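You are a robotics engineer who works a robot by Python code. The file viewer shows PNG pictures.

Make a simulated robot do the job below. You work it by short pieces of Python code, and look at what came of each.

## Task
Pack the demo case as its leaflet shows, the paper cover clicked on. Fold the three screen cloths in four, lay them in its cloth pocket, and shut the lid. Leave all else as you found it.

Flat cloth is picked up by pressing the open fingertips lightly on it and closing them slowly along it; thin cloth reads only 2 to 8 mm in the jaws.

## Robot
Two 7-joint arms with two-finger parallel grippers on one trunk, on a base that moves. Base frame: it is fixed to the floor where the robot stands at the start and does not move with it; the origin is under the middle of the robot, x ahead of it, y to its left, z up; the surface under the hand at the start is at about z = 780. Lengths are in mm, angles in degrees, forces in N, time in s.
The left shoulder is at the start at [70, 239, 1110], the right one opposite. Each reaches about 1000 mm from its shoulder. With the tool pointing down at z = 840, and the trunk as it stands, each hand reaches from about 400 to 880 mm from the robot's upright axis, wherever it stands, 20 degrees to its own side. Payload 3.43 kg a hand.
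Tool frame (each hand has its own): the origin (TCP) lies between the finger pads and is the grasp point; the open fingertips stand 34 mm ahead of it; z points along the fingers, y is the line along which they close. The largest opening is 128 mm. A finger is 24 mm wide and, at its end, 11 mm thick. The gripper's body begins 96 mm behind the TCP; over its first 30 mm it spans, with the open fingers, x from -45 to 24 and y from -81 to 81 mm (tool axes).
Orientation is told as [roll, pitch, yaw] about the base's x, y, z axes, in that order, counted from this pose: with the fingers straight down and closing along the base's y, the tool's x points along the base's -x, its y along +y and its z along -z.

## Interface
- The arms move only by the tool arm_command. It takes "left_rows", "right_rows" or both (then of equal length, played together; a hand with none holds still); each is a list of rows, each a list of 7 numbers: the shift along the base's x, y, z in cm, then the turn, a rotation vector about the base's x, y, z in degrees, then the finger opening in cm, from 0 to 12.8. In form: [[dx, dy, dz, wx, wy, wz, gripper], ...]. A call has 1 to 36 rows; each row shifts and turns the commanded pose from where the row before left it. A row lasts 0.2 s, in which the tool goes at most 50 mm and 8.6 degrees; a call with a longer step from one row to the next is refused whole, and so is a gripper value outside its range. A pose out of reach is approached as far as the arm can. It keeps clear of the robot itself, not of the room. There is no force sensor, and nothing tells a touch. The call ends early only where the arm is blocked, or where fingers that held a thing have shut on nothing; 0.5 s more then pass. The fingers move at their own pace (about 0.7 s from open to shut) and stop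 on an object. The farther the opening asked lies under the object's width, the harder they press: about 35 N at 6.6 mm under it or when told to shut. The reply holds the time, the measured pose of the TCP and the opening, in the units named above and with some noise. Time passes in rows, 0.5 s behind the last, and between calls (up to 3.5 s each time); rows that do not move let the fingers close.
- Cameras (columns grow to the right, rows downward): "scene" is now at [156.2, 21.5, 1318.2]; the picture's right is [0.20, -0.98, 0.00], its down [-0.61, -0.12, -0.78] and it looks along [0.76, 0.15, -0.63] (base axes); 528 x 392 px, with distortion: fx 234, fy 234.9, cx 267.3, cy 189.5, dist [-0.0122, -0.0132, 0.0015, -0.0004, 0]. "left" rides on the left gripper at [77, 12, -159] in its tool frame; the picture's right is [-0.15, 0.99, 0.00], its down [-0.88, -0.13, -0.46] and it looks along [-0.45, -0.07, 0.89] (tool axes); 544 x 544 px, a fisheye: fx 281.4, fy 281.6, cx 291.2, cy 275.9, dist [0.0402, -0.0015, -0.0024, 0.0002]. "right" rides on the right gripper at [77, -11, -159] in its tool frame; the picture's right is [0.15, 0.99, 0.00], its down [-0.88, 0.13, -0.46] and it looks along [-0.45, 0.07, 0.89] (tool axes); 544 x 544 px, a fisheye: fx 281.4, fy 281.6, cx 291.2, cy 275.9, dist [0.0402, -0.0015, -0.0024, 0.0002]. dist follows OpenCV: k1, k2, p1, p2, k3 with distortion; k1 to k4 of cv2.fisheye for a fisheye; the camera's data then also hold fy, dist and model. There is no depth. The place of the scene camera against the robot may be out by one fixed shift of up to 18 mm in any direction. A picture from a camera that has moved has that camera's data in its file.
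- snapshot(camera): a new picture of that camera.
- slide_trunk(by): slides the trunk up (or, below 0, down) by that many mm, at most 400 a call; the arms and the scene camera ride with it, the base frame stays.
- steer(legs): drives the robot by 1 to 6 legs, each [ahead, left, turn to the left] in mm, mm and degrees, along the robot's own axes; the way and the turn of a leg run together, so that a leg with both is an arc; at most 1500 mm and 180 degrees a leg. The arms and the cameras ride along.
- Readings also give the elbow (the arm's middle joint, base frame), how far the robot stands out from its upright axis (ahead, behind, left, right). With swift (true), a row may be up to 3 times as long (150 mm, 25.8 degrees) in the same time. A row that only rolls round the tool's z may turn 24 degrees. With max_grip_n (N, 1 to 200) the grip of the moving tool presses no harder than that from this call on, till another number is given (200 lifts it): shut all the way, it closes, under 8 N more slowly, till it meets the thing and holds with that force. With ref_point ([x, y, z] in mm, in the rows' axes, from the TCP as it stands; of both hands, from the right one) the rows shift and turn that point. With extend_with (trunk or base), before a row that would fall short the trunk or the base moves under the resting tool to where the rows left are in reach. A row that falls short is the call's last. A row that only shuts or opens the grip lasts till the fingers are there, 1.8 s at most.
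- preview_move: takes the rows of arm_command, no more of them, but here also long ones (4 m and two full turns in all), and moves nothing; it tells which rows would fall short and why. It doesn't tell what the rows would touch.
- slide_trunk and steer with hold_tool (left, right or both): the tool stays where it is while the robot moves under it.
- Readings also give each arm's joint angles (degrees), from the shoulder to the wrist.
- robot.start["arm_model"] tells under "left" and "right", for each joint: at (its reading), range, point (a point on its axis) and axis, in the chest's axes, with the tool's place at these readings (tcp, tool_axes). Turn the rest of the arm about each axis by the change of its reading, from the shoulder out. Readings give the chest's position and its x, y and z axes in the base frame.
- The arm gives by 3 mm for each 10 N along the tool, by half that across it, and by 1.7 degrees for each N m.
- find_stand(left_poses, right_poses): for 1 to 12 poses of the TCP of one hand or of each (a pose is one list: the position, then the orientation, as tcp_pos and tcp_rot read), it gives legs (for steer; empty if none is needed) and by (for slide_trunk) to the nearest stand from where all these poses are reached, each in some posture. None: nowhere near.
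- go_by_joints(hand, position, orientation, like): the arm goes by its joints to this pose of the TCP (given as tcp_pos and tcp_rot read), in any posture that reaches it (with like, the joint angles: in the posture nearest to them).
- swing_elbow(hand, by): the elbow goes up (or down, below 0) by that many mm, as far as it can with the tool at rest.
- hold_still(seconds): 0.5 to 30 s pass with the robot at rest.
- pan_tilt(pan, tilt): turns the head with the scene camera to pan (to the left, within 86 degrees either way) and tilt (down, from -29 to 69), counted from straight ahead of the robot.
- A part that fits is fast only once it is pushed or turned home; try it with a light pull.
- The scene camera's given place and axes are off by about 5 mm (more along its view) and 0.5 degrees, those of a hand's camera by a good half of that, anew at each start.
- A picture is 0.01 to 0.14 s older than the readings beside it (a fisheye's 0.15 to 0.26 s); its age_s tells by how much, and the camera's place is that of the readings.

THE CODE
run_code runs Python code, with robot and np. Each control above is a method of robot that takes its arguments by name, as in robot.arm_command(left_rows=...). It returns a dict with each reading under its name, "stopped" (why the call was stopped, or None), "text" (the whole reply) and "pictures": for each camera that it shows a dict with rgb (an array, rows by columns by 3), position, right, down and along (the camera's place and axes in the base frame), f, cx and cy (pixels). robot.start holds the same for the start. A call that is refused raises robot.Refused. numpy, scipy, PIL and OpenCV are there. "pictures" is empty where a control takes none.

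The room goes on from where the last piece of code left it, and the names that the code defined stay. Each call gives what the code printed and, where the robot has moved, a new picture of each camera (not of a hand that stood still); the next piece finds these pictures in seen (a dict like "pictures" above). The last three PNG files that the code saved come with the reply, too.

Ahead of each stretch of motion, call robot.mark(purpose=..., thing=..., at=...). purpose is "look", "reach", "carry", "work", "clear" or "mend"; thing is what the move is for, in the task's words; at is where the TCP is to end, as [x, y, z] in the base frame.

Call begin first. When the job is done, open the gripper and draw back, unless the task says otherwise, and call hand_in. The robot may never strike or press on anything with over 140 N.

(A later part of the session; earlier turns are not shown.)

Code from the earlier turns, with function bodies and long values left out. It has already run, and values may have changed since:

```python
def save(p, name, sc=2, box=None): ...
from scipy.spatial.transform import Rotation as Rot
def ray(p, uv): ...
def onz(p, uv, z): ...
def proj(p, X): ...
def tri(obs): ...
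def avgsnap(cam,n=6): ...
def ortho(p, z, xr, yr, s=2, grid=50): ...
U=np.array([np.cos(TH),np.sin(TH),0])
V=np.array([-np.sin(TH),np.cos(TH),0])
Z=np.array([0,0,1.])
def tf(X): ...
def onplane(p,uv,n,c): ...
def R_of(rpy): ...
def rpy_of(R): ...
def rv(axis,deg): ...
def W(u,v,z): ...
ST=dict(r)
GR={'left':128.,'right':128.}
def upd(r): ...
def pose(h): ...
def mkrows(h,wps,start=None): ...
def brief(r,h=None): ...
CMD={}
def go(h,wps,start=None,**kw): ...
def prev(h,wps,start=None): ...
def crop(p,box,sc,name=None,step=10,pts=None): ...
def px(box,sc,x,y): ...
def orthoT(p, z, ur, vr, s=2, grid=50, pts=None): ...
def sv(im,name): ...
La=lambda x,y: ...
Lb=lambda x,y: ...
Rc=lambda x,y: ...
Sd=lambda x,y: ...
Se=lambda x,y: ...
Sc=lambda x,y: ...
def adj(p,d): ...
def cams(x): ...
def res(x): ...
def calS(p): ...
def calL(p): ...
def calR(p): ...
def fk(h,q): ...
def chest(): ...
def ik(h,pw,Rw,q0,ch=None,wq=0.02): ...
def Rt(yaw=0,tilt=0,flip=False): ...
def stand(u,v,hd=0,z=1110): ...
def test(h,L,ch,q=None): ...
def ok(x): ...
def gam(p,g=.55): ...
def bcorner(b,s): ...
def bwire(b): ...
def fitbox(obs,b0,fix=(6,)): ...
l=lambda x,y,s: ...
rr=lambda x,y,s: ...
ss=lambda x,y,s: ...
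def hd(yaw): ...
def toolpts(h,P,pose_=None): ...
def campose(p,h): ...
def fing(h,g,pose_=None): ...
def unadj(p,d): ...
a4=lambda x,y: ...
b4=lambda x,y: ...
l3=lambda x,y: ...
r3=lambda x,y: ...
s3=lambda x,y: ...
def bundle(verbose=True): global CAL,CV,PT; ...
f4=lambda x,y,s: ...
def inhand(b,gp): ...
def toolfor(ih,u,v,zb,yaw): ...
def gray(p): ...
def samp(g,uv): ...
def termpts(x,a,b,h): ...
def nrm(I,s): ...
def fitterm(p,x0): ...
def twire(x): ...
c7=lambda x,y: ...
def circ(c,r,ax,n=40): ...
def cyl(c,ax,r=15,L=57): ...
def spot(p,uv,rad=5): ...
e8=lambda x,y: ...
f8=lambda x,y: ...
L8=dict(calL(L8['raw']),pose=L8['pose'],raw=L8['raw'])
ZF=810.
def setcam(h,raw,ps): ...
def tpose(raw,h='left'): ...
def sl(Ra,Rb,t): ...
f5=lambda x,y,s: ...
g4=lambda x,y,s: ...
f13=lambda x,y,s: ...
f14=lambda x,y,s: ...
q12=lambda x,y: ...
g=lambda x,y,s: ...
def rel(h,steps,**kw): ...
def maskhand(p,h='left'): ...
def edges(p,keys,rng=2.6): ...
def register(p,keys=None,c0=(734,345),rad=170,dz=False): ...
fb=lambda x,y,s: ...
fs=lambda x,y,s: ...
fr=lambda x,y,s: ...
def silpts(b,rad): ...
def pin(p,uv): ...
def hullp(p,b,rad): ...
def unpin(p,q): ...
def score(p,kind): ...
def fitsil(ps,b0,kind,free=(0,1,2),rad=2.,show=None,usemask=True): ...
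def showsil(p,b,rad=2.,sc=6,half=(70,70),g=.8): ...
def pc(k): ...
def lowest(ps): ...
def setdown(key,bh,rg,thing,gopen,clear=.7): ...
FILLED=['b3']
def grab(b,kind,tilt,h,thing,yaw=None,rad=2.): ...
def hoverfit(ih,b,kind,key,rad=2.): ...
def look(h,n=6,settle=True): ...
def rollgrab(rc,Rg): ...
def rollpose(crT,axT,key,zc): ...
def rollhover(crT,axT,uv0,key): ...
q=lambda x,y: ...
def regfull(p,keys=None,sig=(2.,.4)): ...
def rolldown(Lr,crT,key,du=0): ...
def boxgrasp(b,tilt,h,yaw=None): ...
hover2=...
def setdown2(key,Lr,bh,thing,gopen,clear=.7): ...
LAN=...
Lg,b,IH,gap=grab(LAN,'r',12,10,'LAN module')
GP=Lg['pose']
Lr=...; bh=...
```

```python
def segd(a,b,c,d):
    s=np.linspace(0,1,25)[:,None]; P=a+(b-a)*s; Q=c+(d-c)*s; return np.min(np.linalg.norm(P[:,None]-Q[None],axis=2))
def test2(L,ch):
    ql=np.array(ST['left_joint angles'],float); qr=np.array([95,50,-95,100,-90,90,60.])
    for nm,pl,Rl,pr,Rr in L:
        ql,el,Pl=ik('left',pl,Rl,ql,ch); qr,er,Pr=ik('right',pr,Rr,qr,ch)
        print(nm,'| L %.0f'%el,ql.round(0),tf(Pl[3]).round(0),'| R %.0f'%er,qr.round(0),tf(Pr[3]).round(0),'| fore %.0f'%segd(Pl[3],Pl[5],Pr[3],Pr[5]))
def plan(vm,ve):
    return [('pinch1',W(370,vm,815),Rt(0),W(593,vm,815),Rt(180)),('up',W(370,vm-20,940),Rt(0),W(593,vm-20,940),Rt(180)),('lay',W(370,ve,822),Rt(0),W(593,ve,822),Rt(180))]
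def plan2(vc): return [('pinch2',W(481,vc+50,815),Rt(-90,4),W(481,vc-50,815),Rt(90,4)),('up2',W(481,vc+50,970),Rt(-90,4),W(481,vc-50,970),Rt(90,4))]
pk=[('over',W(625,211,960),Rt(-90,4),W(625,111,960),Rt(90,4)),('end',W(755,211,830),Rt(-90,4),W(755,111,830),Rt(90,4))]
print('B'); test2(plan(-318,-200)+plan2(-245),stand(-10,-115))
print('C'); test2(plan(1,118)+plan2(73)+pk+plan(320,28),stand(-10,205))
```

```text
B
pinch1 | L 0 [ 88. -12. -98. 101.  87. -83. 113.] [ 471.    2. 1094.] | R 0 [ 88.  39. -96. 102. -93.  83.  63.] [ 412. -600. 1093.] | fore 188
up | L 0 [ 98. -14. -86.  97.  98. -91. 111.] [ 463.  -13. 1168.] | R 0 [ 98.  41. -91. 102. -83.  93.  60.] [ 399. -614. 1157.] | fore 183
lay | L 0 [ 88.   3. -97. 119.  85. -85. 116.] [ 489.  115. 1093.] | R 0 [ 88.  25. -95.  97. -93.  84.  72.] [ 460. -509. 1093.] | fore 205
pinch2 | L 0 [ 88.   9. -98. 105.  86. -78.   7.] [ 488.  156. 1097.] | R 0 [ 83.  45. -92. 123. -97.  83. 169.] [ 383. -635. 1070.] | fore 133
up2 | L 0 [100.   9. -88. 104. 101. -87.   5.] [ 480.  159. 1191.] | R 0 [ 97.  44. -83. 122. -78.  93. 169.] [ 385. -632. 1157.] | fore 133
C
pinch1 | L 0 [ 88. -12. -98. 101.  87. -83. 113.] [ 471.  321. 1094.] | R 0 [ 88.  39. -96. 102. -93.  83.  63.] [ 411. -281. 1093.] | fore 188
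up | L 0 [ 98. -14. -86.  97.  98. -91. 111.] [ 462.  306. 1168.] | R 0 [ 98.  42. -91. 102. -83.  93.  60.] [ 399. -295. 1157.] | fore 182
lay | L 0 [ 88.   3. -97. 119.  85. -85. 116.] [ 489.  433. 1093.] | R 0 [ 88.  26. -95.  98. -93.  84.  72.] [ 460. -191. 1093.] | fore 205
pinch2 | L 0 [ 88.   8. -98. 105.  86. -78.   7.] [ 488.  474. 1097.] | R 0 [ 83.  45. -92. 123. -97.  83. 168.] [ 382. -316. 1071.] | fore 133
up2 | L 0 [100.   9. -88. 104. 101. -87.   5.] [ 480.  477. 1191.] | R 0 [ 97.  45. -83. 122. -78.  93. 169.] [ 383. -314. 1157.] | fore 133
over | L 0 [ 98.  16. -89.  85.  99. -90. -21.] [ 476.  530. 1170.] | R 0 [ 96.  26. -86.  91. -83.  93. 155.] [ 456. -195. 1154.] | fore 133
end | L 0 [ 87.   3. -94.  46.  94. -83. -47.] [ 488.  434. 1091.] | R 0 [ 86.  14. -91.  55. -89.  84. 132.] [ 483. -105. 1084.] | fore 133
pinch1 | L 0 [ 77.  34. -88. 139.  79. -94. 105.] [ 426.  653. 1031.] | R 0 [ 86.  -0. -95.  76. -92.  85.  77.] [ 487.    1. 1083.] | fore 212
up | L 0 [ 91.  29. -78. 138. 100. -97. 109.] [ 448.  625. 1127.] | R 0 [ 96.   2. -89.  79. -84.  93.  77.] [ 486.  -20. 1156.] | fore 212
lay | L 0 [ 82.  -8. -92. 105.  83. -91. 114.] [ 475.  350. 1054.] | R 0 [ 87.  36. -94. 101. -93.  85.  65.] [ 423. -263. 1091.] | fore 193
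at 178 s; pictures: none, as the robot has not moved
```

```python
def mk2(wl,wr,sl_=None,sr_=None):
    "same number of waypoints; shared durations"
    a=sl_ or pose('left'); b=sr_ or pose('right'); out=([],[]); cur=[a,b]
    for w1,w2 in zip(wl,wr):
        n=1; nxt=[]
        for w,c in zip((w1,w2),cur):
            p=np.array(w.get('p',c[0]),float); R=w.get('R',c[1]); nxt.append((p,R))
            n=max(n,np.linalg.norm(p-c[0])/w.get('v',44),np.degrees(Rot.from_matrix(R@c[1].T).magnitude())/w.get('w',7.8),w.get('n',1))
        n=int(np.ceil(n-1e-6)); out[0].append(dict(w1,n=n)); out[1].append(dict(w2,n=n)); cur=nxt
    rl,pl=mkrows('left',out[0],a); rr_,pr=mkrows('right',out[1],b); assert len(rl)==len(rr_)
    return rl,rr_,pl,pr
def go2(wl,wr,sl_=None,sr_=None,**kw):
    rl,rr_,pl,pr=mk2(wl,wr,sl_,sr_)
    for i in range(0,len(rl),36):
        r=upd(robot.arm_command(left_rows=rl[i:i+36],right_rows=rr_[i:i+36],**kw))
        if r['stopped']: print(r['text']); break
    GR['left']=rl[-1][6]*10; GR['right']=rr_[-1][6]*10; CMD['left']=pl[-1][:2]; CMD['right']=pr[-1][:2]
    brief(r); print('  err L',tf(np.array(r['left_tcp_pos'])-pl[-1][0]),'R',tf(np.array(r['right_tcp_pos'])-pr[-1][0])); return r
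def prev2(wl,wr,sl_=None,sr_=None):
    rl,rr_,pl,pr=mk2(wl,wr,sl_,sr_); st=int(np.ceil(len(rl)/36)); o=[]
    for h,ps,s0 in (('left',pl,sl_),('right',pr,sr_)):
        q=[s0 or pose(h)]+[x[:2] for x in ps[st-1::st]]+([ps[-1][:2]] if len(ps)%st else [])
        o.append([[*map(float,(b[0]-a[0])/10),*map(float,np.degrees(Rot.from_matrix(b[1]@a[1].T).as_rotvec())),GR[h]/10] for a,b in zip(q[:-1],q[1:])])
    r=robot.preview_move(left_rows=o[0],right_rows=o[1]); print(len(rl),'rows (step %d):'%st,r['text'][:900]); return r
def drive(u,v):
    x,y,hdg=ST['robot x, y, heading']; d=rv(Z,-hdg)@(W(u,v,0)-np.array([x,y,0]))
    r=upd(robot.steer(legs=[[float(d[0]),float(d[1]),float(9.2-hdg) if abs(9.2-hdg)>.8 else 0.]])); print('base',tf([*r['robot x, y, heading'][:2],0]),r['robot x, y, heading'][2],r['stopped']); return r
p0,R0_=pose('left')
robot.mark(purpose='clear', thing='LAN module', at=W(630,90,895).tolist())
r=go('left',[dict(p=p0+40*Z-8*U,v=20,b=20),dict(p=W(630,90,895),R=Rt(0,4),g=42)])
robot.mark(purpose='reach', thing='purple screen cloth', at=W(370,-317,814).tolist())
r=drive(-10,-115); brief(r)
pl,Rl=pose('left'); pr,Rr=pose('right')
PN=W(370,-317,814); PF=W(592,-320,814)
wl=[dict(p=W(470,-110,893),R=Rt(0,2),b=60),dict(p=PN+50*Z,R=Rt(0))]
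wr=[dict(p=(pr+PF+50*Z)/2,R=Rt(-105,3),g=42,b=60),dict(p=PF+50*Z,R=Rt(-180))]
x=prev2(wl,wr)
```

```text
left tf [630.8  90.2 895.2] rot [0.3, -4.2, 9.2] gap 41.6 J [96.9, 34.2, -95.7, 110.7, 90.4, -85.4, 76.3] elb [ 496.8  408.8 1152. ]
t 179.8 stopped None chest z 1109.9
  err [0.8 0.2 0.2] ang 0.4
base [ -11.4 -115.9    0. ] 9.2 None
left tf [565.1  19.4 894.7] rot [0.1, -3.8, 9.2] gap 41.6 J [96.8, 34.2, -95.6, 110.6, 90.7, -85.4, 76.1] elb [ 430.5  337.5 1151. ]
right tf [ 468.4 -585.2 1010.6] rot [-0.2, -9.7, -15.6] gap 128.0 J [106.1, 78.4, -85.1, 120.5, -85.8, 102.4, -113.1] elb [ 175.3 -768.9 1146. ]
t 181.6 stopped None chest z 1109.9
21 rows (step 1): every row is in reach
at 182 s; pictures: scene, right, left
```

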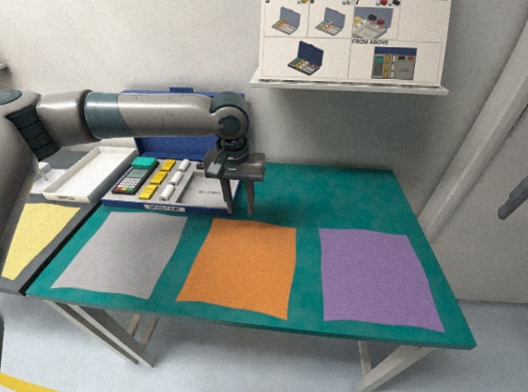

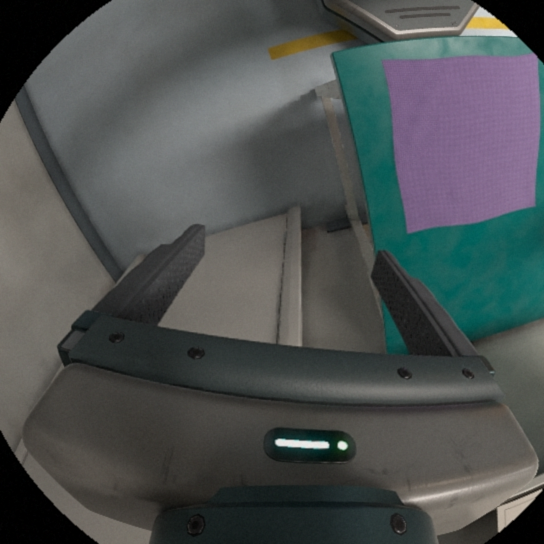

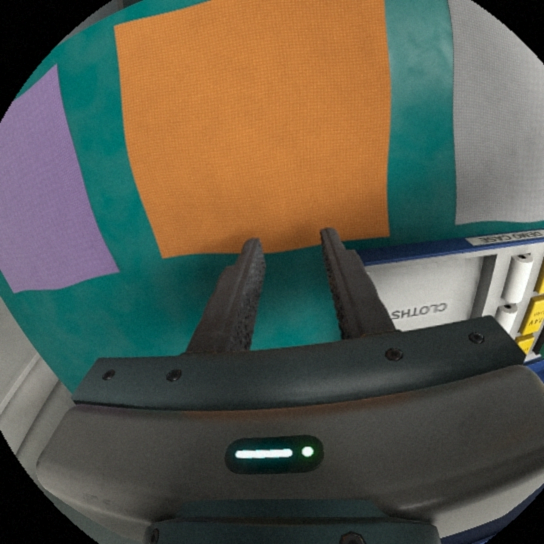

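```python
r=go2(wl,wr)
Lc_=look('left'); Rc_=look('right',settle=False); Sx=calS(avgsnap('scene'))
ZC=781.5
sv(np.hstack([orthoT(p,ZC,(320,640),(-480,-160),1.7,50) for p in (Lc_,Rc_,Sx)]),'a.png')
```

```text
left tf [ 368.9 -317.   863.5] rot [0.1, -0.3, 9.4] gap 41.6 J [93.2, -12.0, -94.8, 103.0, 91.3, -84.2, 114.9] elb [ 472.5    2.5 1136. ]
right tf [ 591.8 -319.8  863.9] rot [0.2, -0.3, -171.1] gap 42.4 J [91.2, 39.9, -93.7, 103.9, -89.9, 87.2, 64.4] elb [ 411.5 -605.6 1121. ]
t 186.3 stopped None chest z 1115.7
  err L [-1.1  0.  -0.5] R [-0.2  0.2 -0.1]
at 187 s; pictures: scene, right, left, a.png
```

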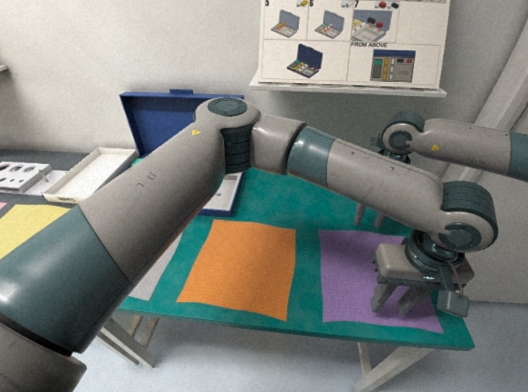

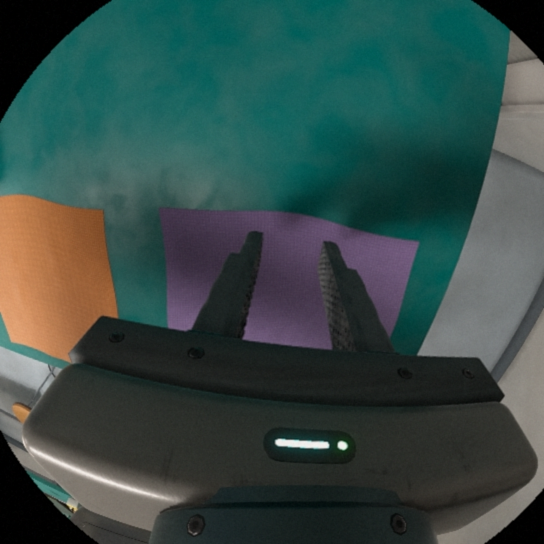

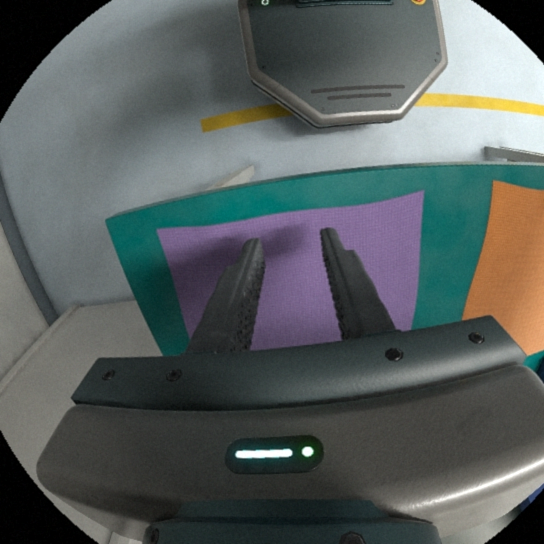

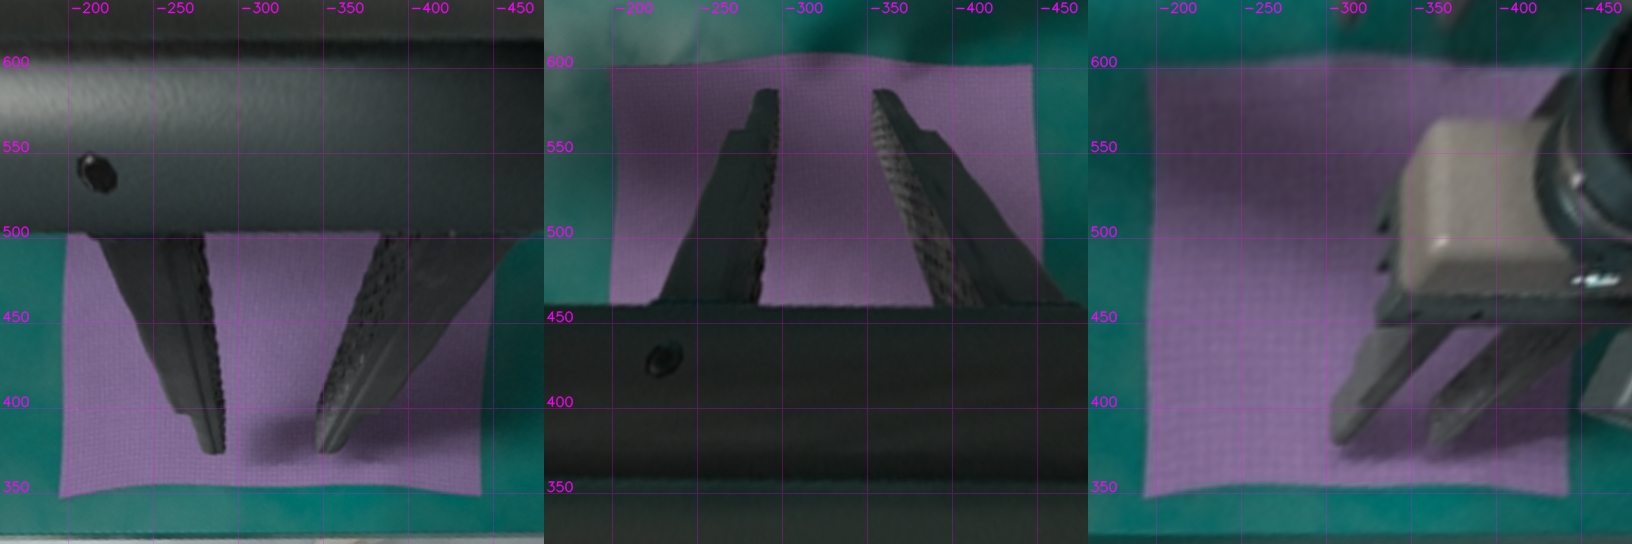

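```python
PN=W(370,-319,813.8); PF=W(593,-321.5,813.8)
robot.mark(purpose='reach', thing='purple screen cloth', at=PN.tolist())
def pinch(PL,RL,PR,RR,g0):
    f=lambda P,R:[dict(p=P+8*Z,R=R,v=22),dict(p=P,v=4),dict(n=1)]
    r=go2(f(PL,RL),f(PR,RR)); return r
def shut(g0,step=5.5):
    gs=list(np.arange(g0-step,11,-step))+[0]
    rows=[[0,0,0,0,0,0,float(g)/10] for g in gs]
    r=upd(robot.arm_command(left_rows=rows,right_rows=rows)); GR['left']=GR['right']=0; brief(r); return r
r=pinch(PN,Rt(0),PF,Rt(180),42)
r=shut(42)
Lc_=look('left'); Rc_=look('right',settle=False)
sv(np.hstack([crop(gam(p,.7),(130,150,450,350),2,None,20) for p in (Lc_,Rc_)]),'a.png')
```

```text
left tf [ 370.1 -318.7  815.4] rot [0.0, 0.2, 9.4] gap 41.6 J [88.9, -12.4, -98.9, 101.5, 87.1, -81.7, 114.2] elb [ 472.2    0.5 1103. ]
right tf [ 592.2 -321.3  815.3] rot [0.0, 0.2, -170.4] gap 42.4 J [86.9, 40.0, -95.2, 103.4, -94.5, 83.4, 63.6] elb [ 411.5 -605.6 1094. ]
t 188.0 stopped None chest z 1115.8
  err L [0.1 0.3 1.6] R [-0.8  0.2  1.5]
left tf [ 369.8 -319.1  815.4] rot [0.1, 0.2, 9.2] gap 2.0 J [88.9, -12.4, -98.8, 101.4, 87.2, -81.8, 114.0] elb [ 472.    -0.5 1103. ]
right tf [ 592.8 -321.9  815.5] rot [-0.1, -0.1, -170.6] gap 2.0 J [86.9, 39.9, -95.1, 103.0, -94.1, 83.6, 63.3] elb [ 411.5 -605.6 1094. ]
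t 190.1 stopped None chest z 1115.7
at 191 s; pictures: scene, right, left, a.png
```

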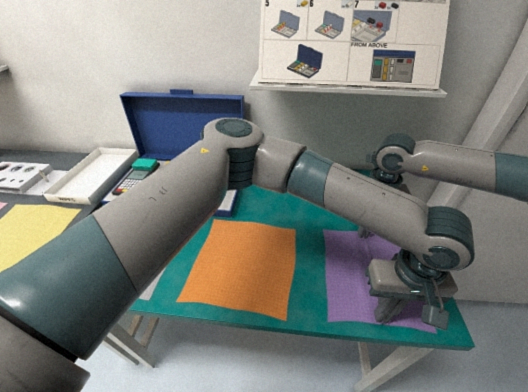

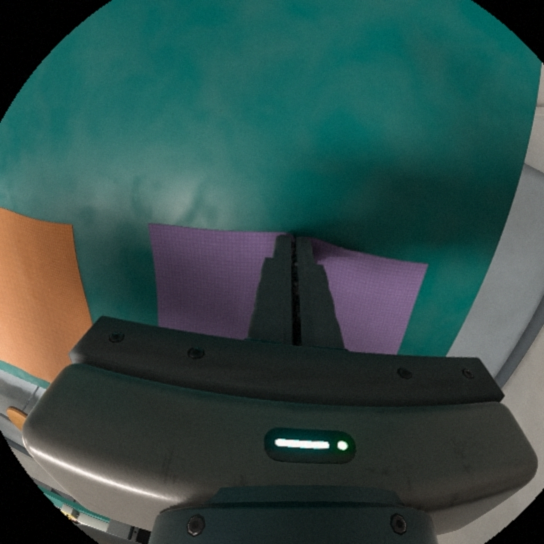

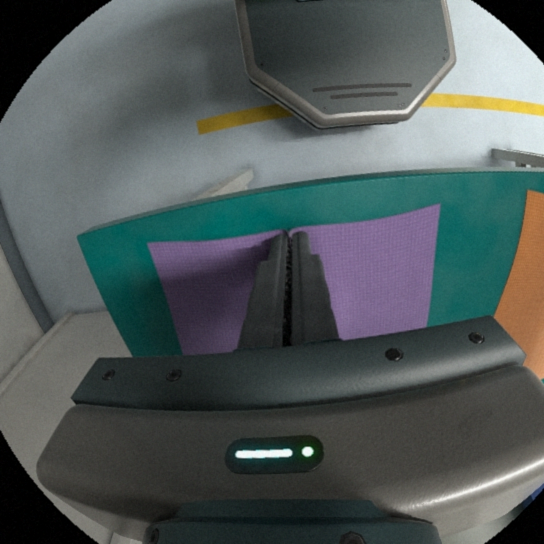

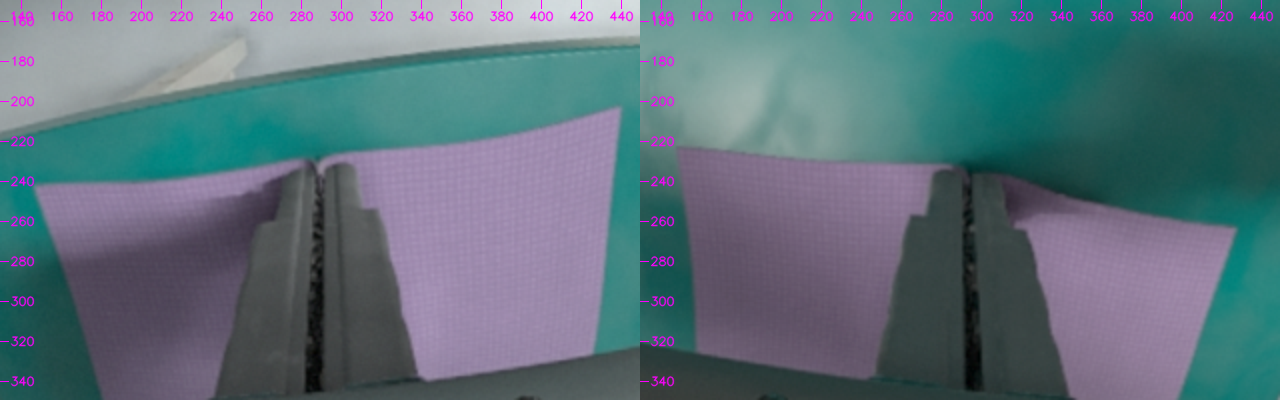

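```python
ZC=781.
sv(np.hstack([orthoT(p,ZC,(320,640),(-480,-160),2.4,20) for p in (Lc_,Rc_)]),'a.png')
```

```text
at 191 s; pictures: a.png
```

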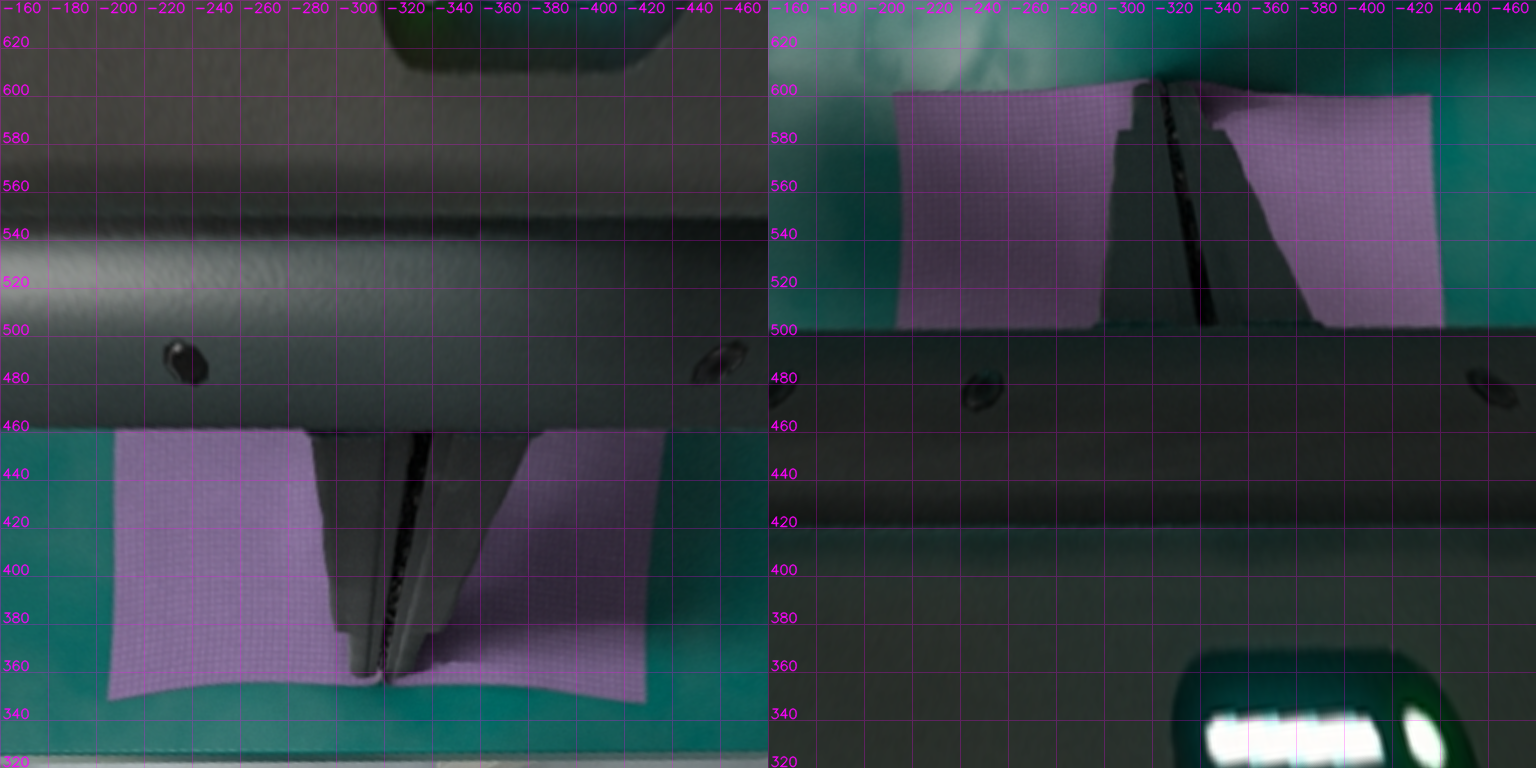

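```python
robot.mark(purpose='work', thing='purple screen cloth', at=(PN+65*V+10*Z).tolist())
f=lambda P,R:[dict(p=P+25*Z,v=12),dict(p=P+95*Z-25*V,v=20,b=25),dict(p=P+130*Z-62*V,v=16)]
r=go2(f(PN,0),f(PF,0),CMD['left'],CMD['right'])
Lc_=look('left'); Rc_=look('right',settle=False); Sx=calS(avgsnap('scene'))
sv(np.hstack([crop(gam(p,.7),(190,150,390,350),4,None,20) for p in (Lc_,Rc_)]),'a.png')
crop(gam(Sx,.7),(320,170,528,370),5,'b.png',20)
```

```text
left tf [ 370.3 -381.3  943.4] rot [0.1, 0.3, 9.2] gap 2.0 J [98.3, -19.7, -86.7, 89.9, 97.9, -90.5, 109.6] elb [ 449.5  -51.5 1175. ]
right tf [ 592.5 -382.7  943.7] rot [-0.1, 0.0, -170.5] gap 2.0 J [96.7, 46.6, -89.1, 103.4, -84.4, 94.4, 56.8] elb [ 378.8 -644.9 1153. ]
t 194.2 stopped None chest z 1115.7
  err L [ 0.3 -0.3 -0.4] R [-0.5  0.8 -0.1]
at 195 s; pictures: scene, right, left, a.png, b.png
```

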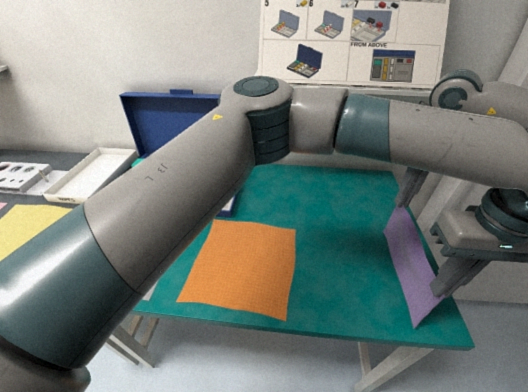

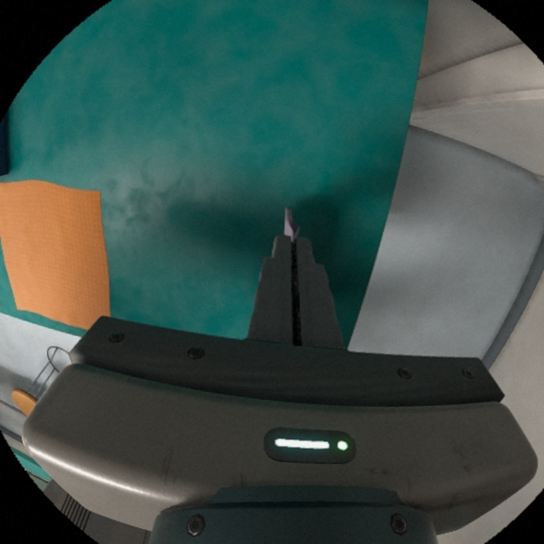

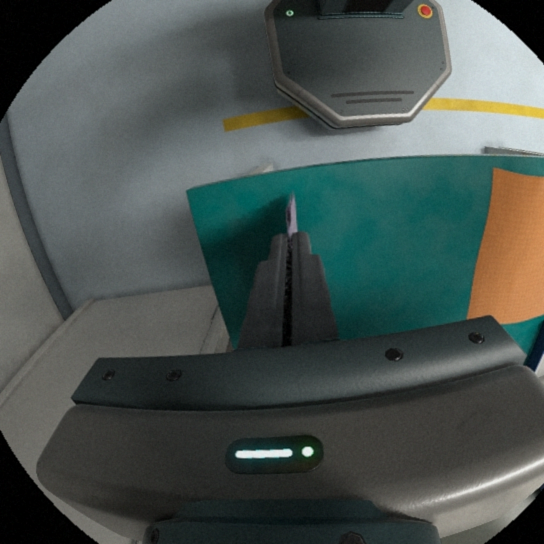

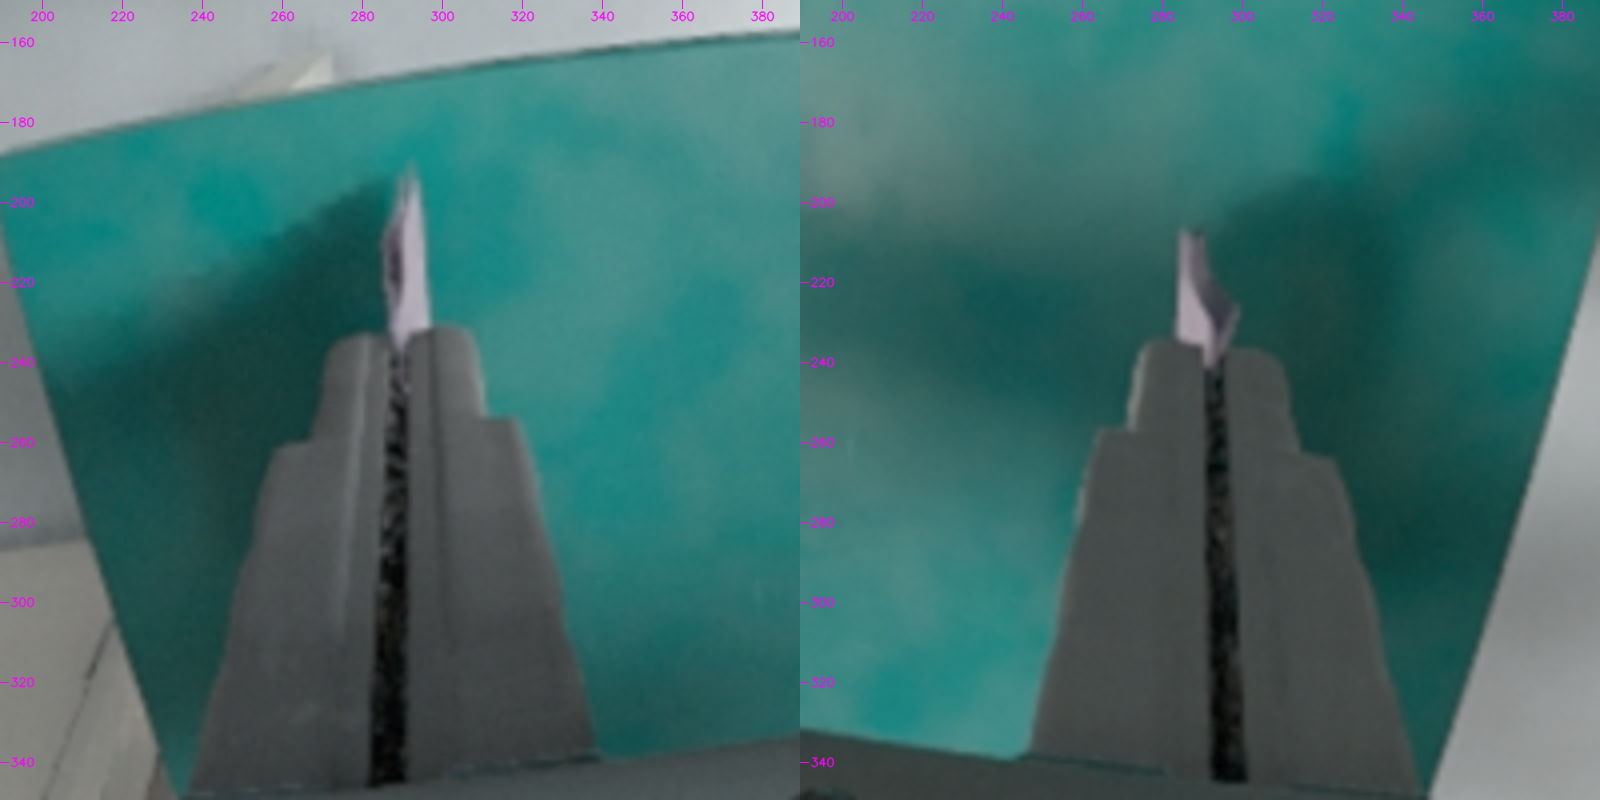

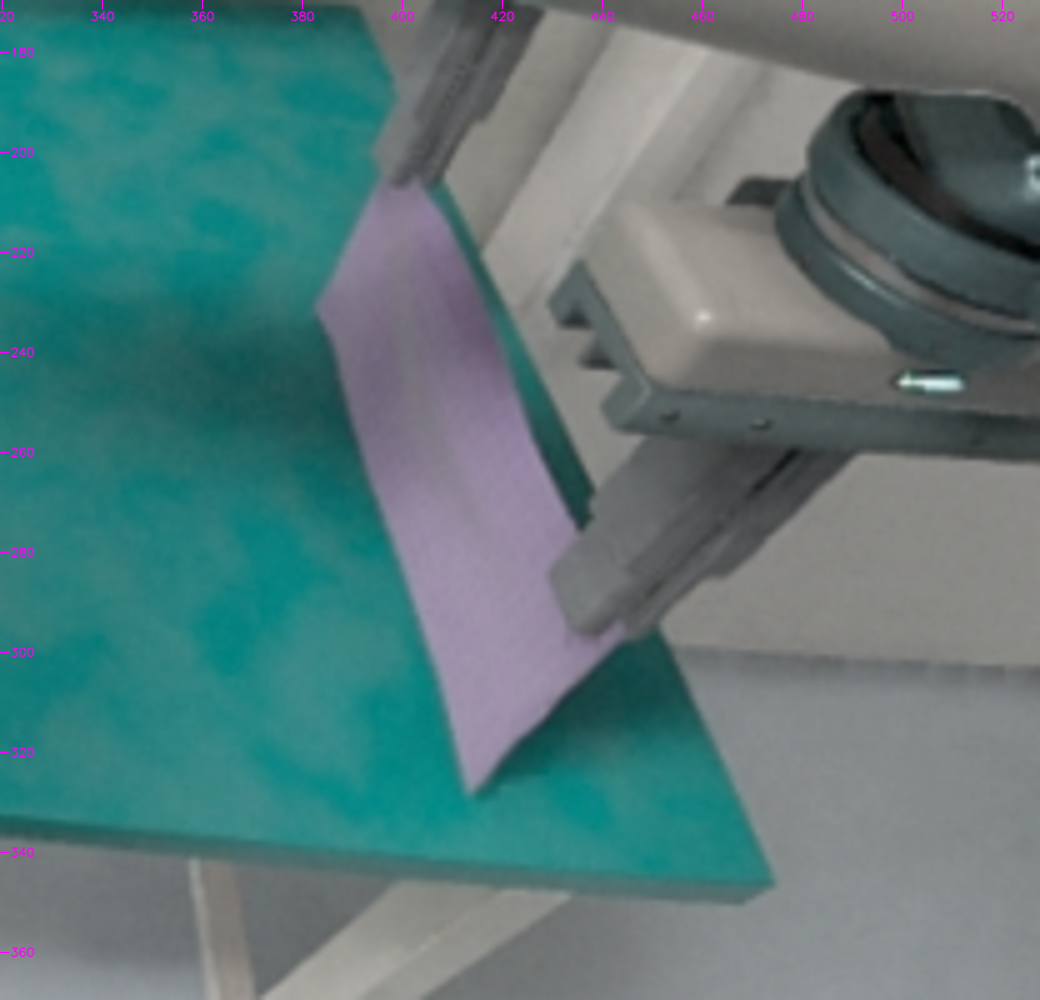

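```python
pl,pr=CMD['left'][0],CMD['right'][0]
f=lambda P:[dict(p=P+20*V-16*Z,v=13),dict(p=P+125*V-112*Z,v=17,b=8),dict(p=P+140*V-123.5*Z,v=10),dict(n=1)]
r=go2(f(pl),f(pr),CMD['left'],CMD['right'])
Lc_=look('left',settle=False); Rc_=look('right',settle=False)
im0=np.hstack([crop(gam(p,.7),(130,150,450,350),2,None,20) for p in (Lc_,Rc_)])
pl,pr=CMD['left'][0],CMD['right'][0]
robot.mark(purpose='clear', thing='purple screen cloth', at=(pl+10*V+45*Z).tolist())
f=lambda P:[dict(p=P+4*V,g=16,n=1),dict(p=P+10*V+2*Z,g=24,n=2),dict(p=P+12*V+45*Z,g=30,v=15)]
r=go2(f(pl),f(pr),CMD['left'],CMD['right'])
Lc_=look('left'); Rc_=look('right',settle=False); Sx=calS(avgsnap('scene'))
sv(np.vstack([im0,np.hstack([crop(gam(p,.7),(130,150,450,350),2,None,20) for p in (Lc_,Rc_)])]),'a.png')
sv(np.hstack([orthoT(p,782,(320,640),(-420,-160),2.1,20) for p in (Lc_,Rc_,Sx)]),'b.png')
```

```text
left tf [ 369.8 -240.7  820.7] rot [0.0, 0.3, 9.2] gap 2.0 J [88.4, -2.4, -97.9, 114.1, 85.3, -83.5, 116.7] elb [ 486.9   73.1 1100. ]
right tf [ 592.2 -243.2  819.9] rot [0.0, 0.0, -170.6] gap 2.0 J [85.8, 31.0, -92.8, 101.1, -94.7, 85.8, 70.3] elb [ 445.1 -548.2 1086. ]
t 198.1 stopped None chest z 1115.7
  err L [-0.2  0.3  0.4] R [-0.8  0.3 -0.4]
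left tf [ 370.1 -229.   865.5] rot [0.1, 0.4, 9.2] gap 30.0 J [92.0, -0.7, -93.7, 116.3, 90.2, -85.7, 116.7] elb [ 489.    85.9 1129. ]
right tf [ 592.5 -231.   864.7] rot [-0.2, -0.1, -170.5] gap 30.0 J [89.0, 29.7, -90.5, 101.1, -91.1, 89.0, 71.2] elb [ 450.6 -539.  1109. ]
t 199.8 stopped None chest z 1115.7
  err L [ 0.1 -0.   0.2] R [-0.5  0.5 -0.6]
at 200 s; pictures: scene, right, left, a.png, b.png
```

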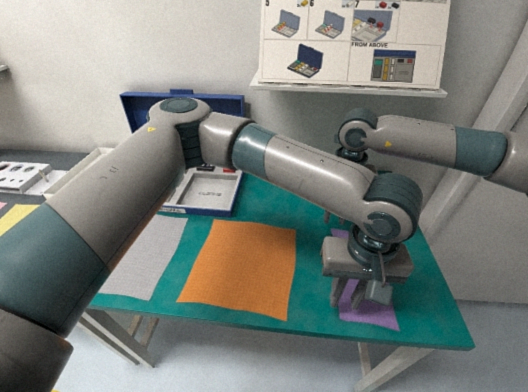

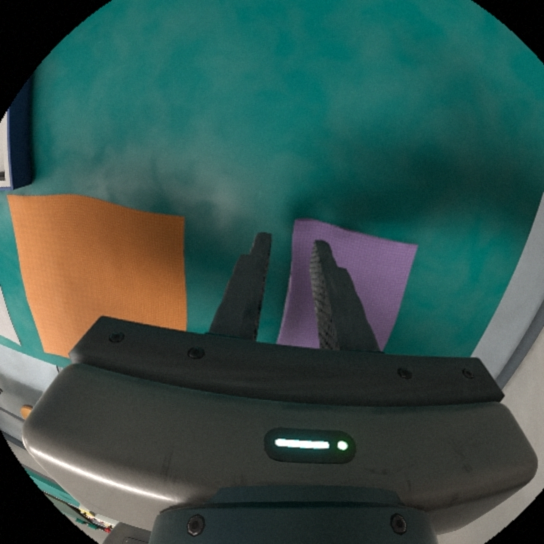

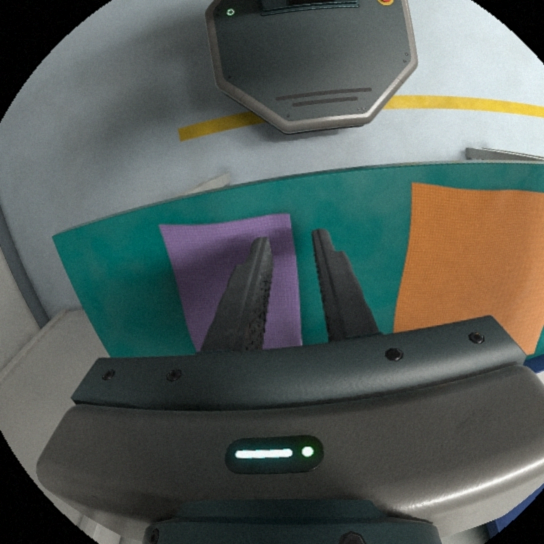

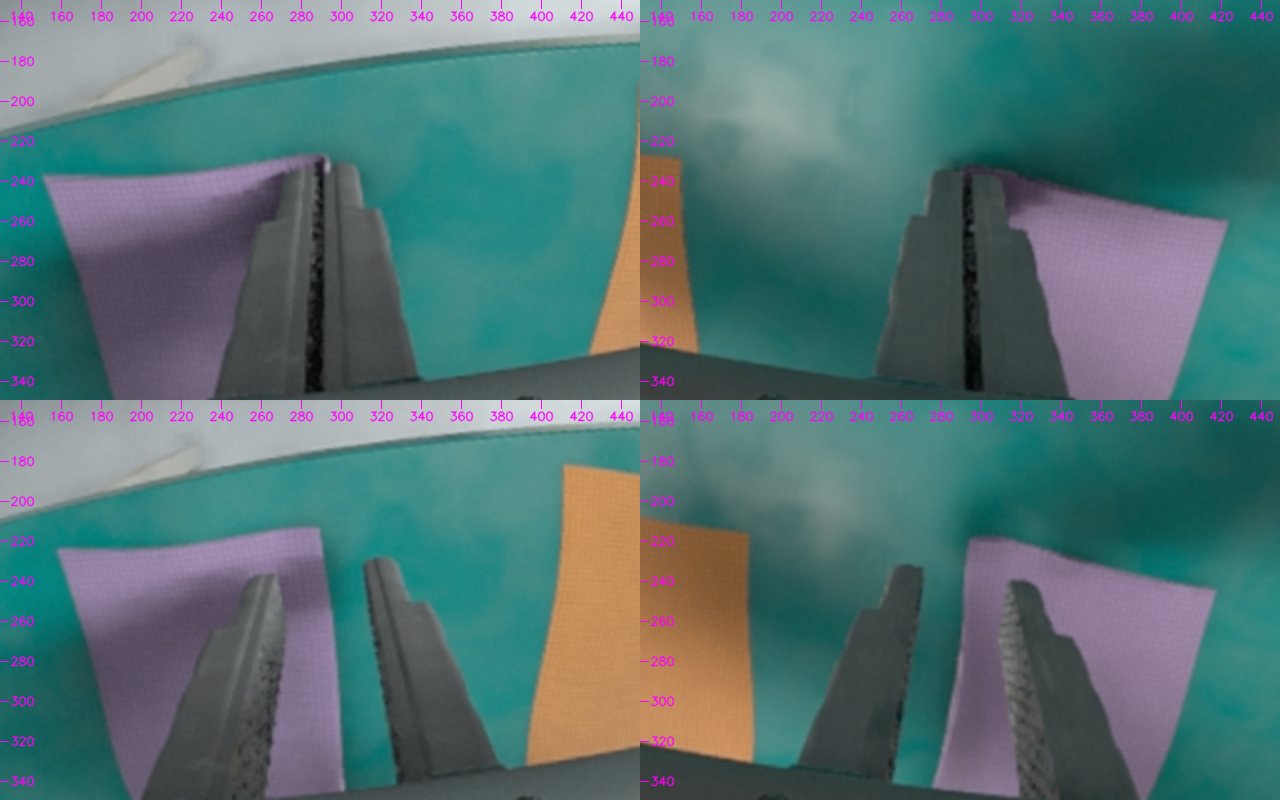

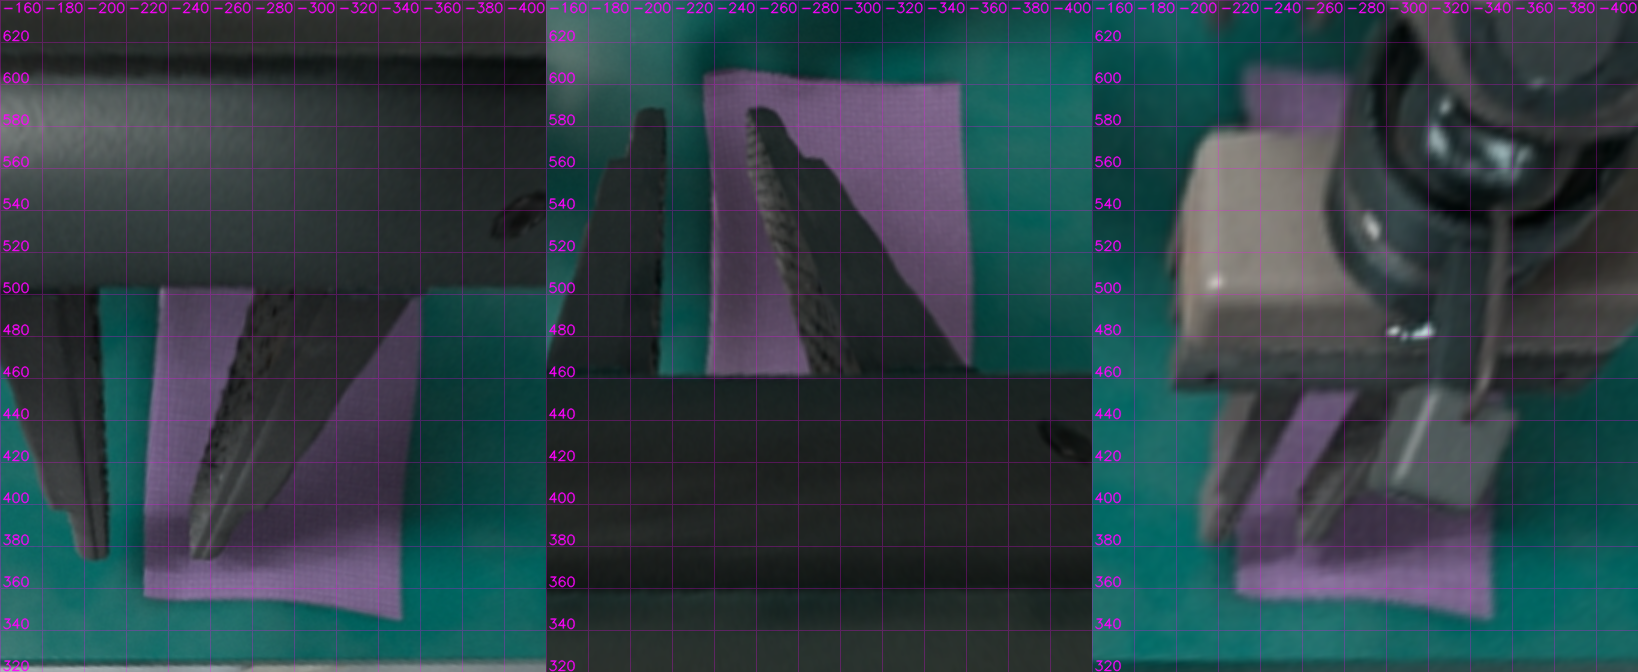

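```python
def orbit(c1,sep1,z1,tilt,g,n=3,yaw=0):
    "from left-near/right-far to left/right side by side"
    pl,pr=pose('left')[0],pose('right')[0]; c0=(pl+pr)/2; s0=np.linalg.norm(pl-pr); wl=[];wr=[]
    for t in np.linspace(0,1,n+1)[1:]:
        a=-90*t+yaw*t; c=c0*(1-t)+t*W(c1[0],c1[1],z1); s=s0+(sep1-s0)*t**1.3; e=hd(a)
        wl.append(dict(p=c-e*s/2,R=Rt(a,tilt*t),g=g,b=25)); wr.append(dict(p=c+e*s/2,R=Rt(a+180,tilt*t),g=g,b=25))
    return wl,wr
for sep,tilt in [(101,4),(98,2),(104,6)]:
    wl,wr=orbit((478,-299),sep,860,tilt,44)
    print(sep,tilt); x=prev2(wl+[dict(p=wl[-1]['p']-45*Z),dict(p=wl[-1]['p']+110*Z)],wr+[dict(p=wr[-1]['p']-45*Z),dict(p=wr[-1]['p']+110*Z)])
```

```text
101 4
18 rows (step 1): every row is in reach
98 2
18 rows (step 1): every row is in reach
104 6
18 rows (step 1): every row is in reach
at 200 s; pictures: scene
```

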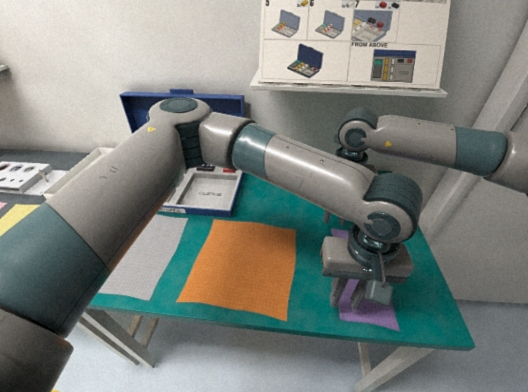

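```python
wl,wr=orbit((478,-299),103,856,5,44)
robot.mark(purpose='reach', thing='purple screen cloth', at=W(478,-248,816).tolist())
r=go2(wl,wr)
Lc_=look('left'); Rc_=look('right',settle=False); Sx=calS(avgsnap('scene'))
sv(np.hstack([orthoT(p,782,(320,640),(-420,-160),2.1,20) for p in (Lc_,Rc_,Sx)]),'b.png')
```

```text
left tf [ 477.6 -247.9  856.5] rot [-0.4, -4.8, -80.9] gap 44.0 J [90.4, 2.7, -92.8, 101.1, 89.2, -82.3, 8.1] elb [ 490.1  111.1 1111. ]
right tf [ 478.1 -350.5  856.5] rot [0.3, -5.0, 99.2] gap 44.0 J [87.2, 53.5, -89.2, 126.1, -90.7, 85.2, 162.6] elb [ 343.6 -680.7 1097. ]
t 203.2 stopped None chest z 1109.5
  err L [-0.4 -0.4  0.5] R [0.1 0.  0.5]
at 204 s; pictures: scene, right, left, b.png
```

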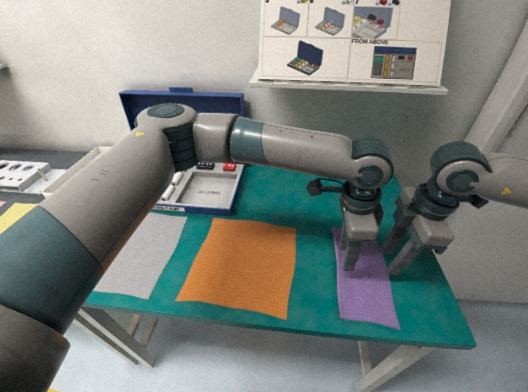

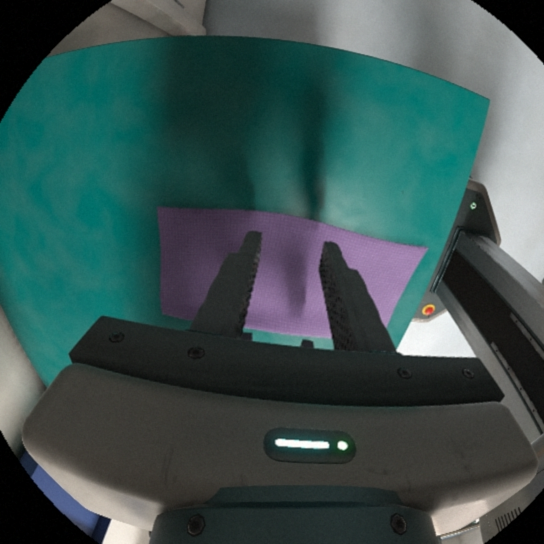

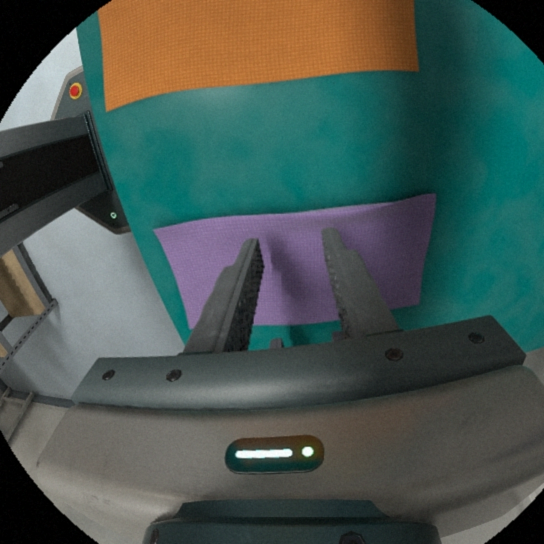

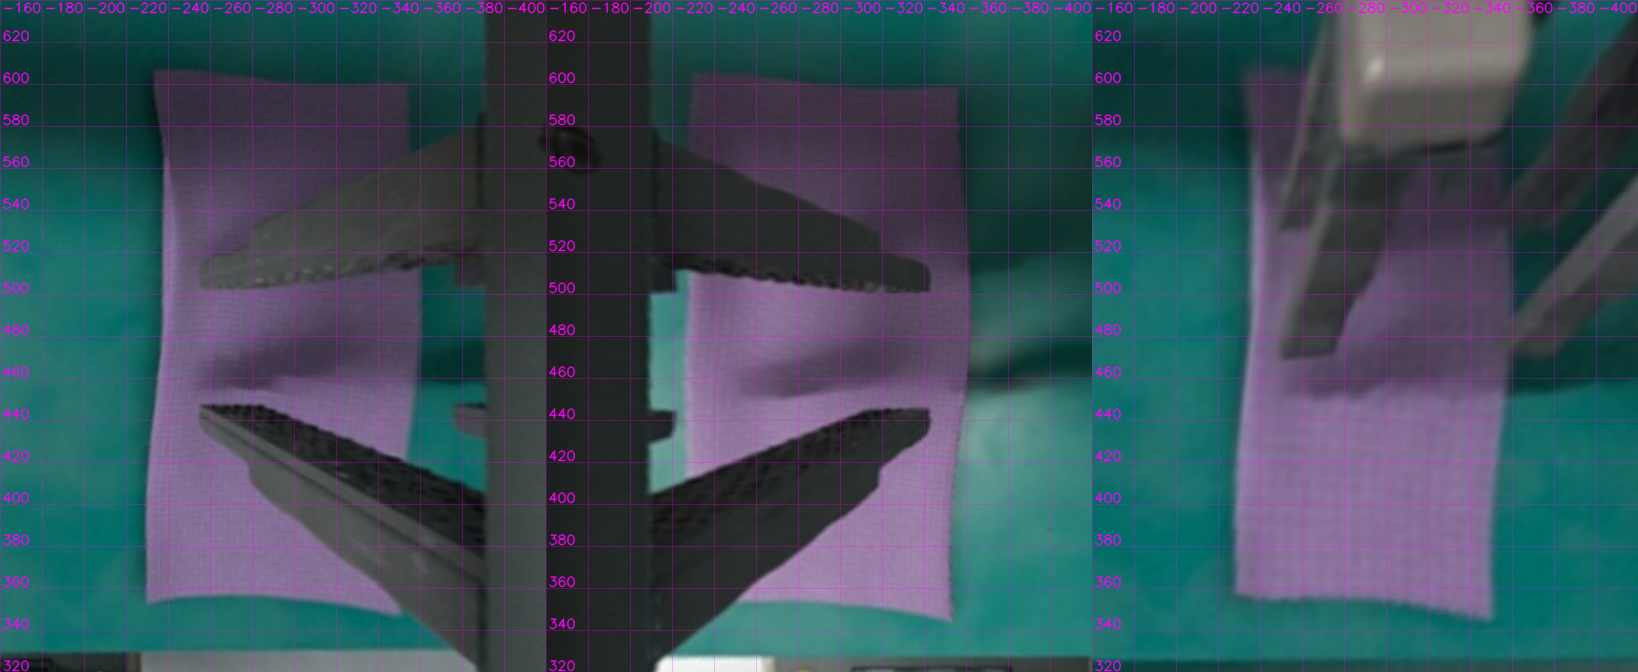

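```python
PL=W(480,-249.5,814.2); PR=W(473.5,-344.5,814.2); yw=np.degrees(np.arctan2(-(480-473.5),95))
RL_=Rt(-90+yw,3); RR_=Rt(90+yw,3); print(yw)
r=pinch(PL,RL_,PR,RR_,44)
r=shut(44)
Lc_=look('left'); Rc_=look('right',settle=False)
sv(np.hstack([orthoT(p,782,(320,640),(-420,-160),2.6,20) for p in (Lc_,Rc_)]),'b.png')
sv(np.hstack([crop(gam(p,.7),(220,190,370,300),5,None,20) for p in (Lc_,Rc_)]),'a.png')
```

```text
-3.914137218612427
left tf [ 479.7 -249.8  816.1] rot [0.2, -3.1, -84.6] gap 44.0 J [88.6, 1.1, -97.1, 98.9, 86.9, -80.1, 4.2] elb [ 490.3   99.9 1095. ]
right tf [ 473.  -344.3  816.3] rot [-0.2, -2.9, 94.9] gap 44.0 J [83.8, 51.7, -92.0, 126.7, -97.1, 83.9, 169.6] elb [ 352.1 -671.9 1077. ]
t 204.8 stopped None chest z 1109.2
  err L [-0.3 -0.3  1.9] R [-0.5  0.2  2.1]
left tf [ 480.1 -250.2  816.1] rot [-0.1, -3.1, -84.6] gap 1.6 J [88.5, 1.1, -96.9, 98.6, 87.2, -80.2, 3.8] elb [ 490.1   98.9 1094. ]
right tf [ 473.  -343.7  816.2] rot [-0.4, -2.8, 95.2] gap 1.6 J [83.7, 51.6, -91.9, 126.9, -97.3, 84.1, 169.7] elb [ 352.3 -671.  1076. ]
t 207.4 stopped None chest z 1109.0
at 208 s; pictures: scene, right, left, b.png, a.png
```

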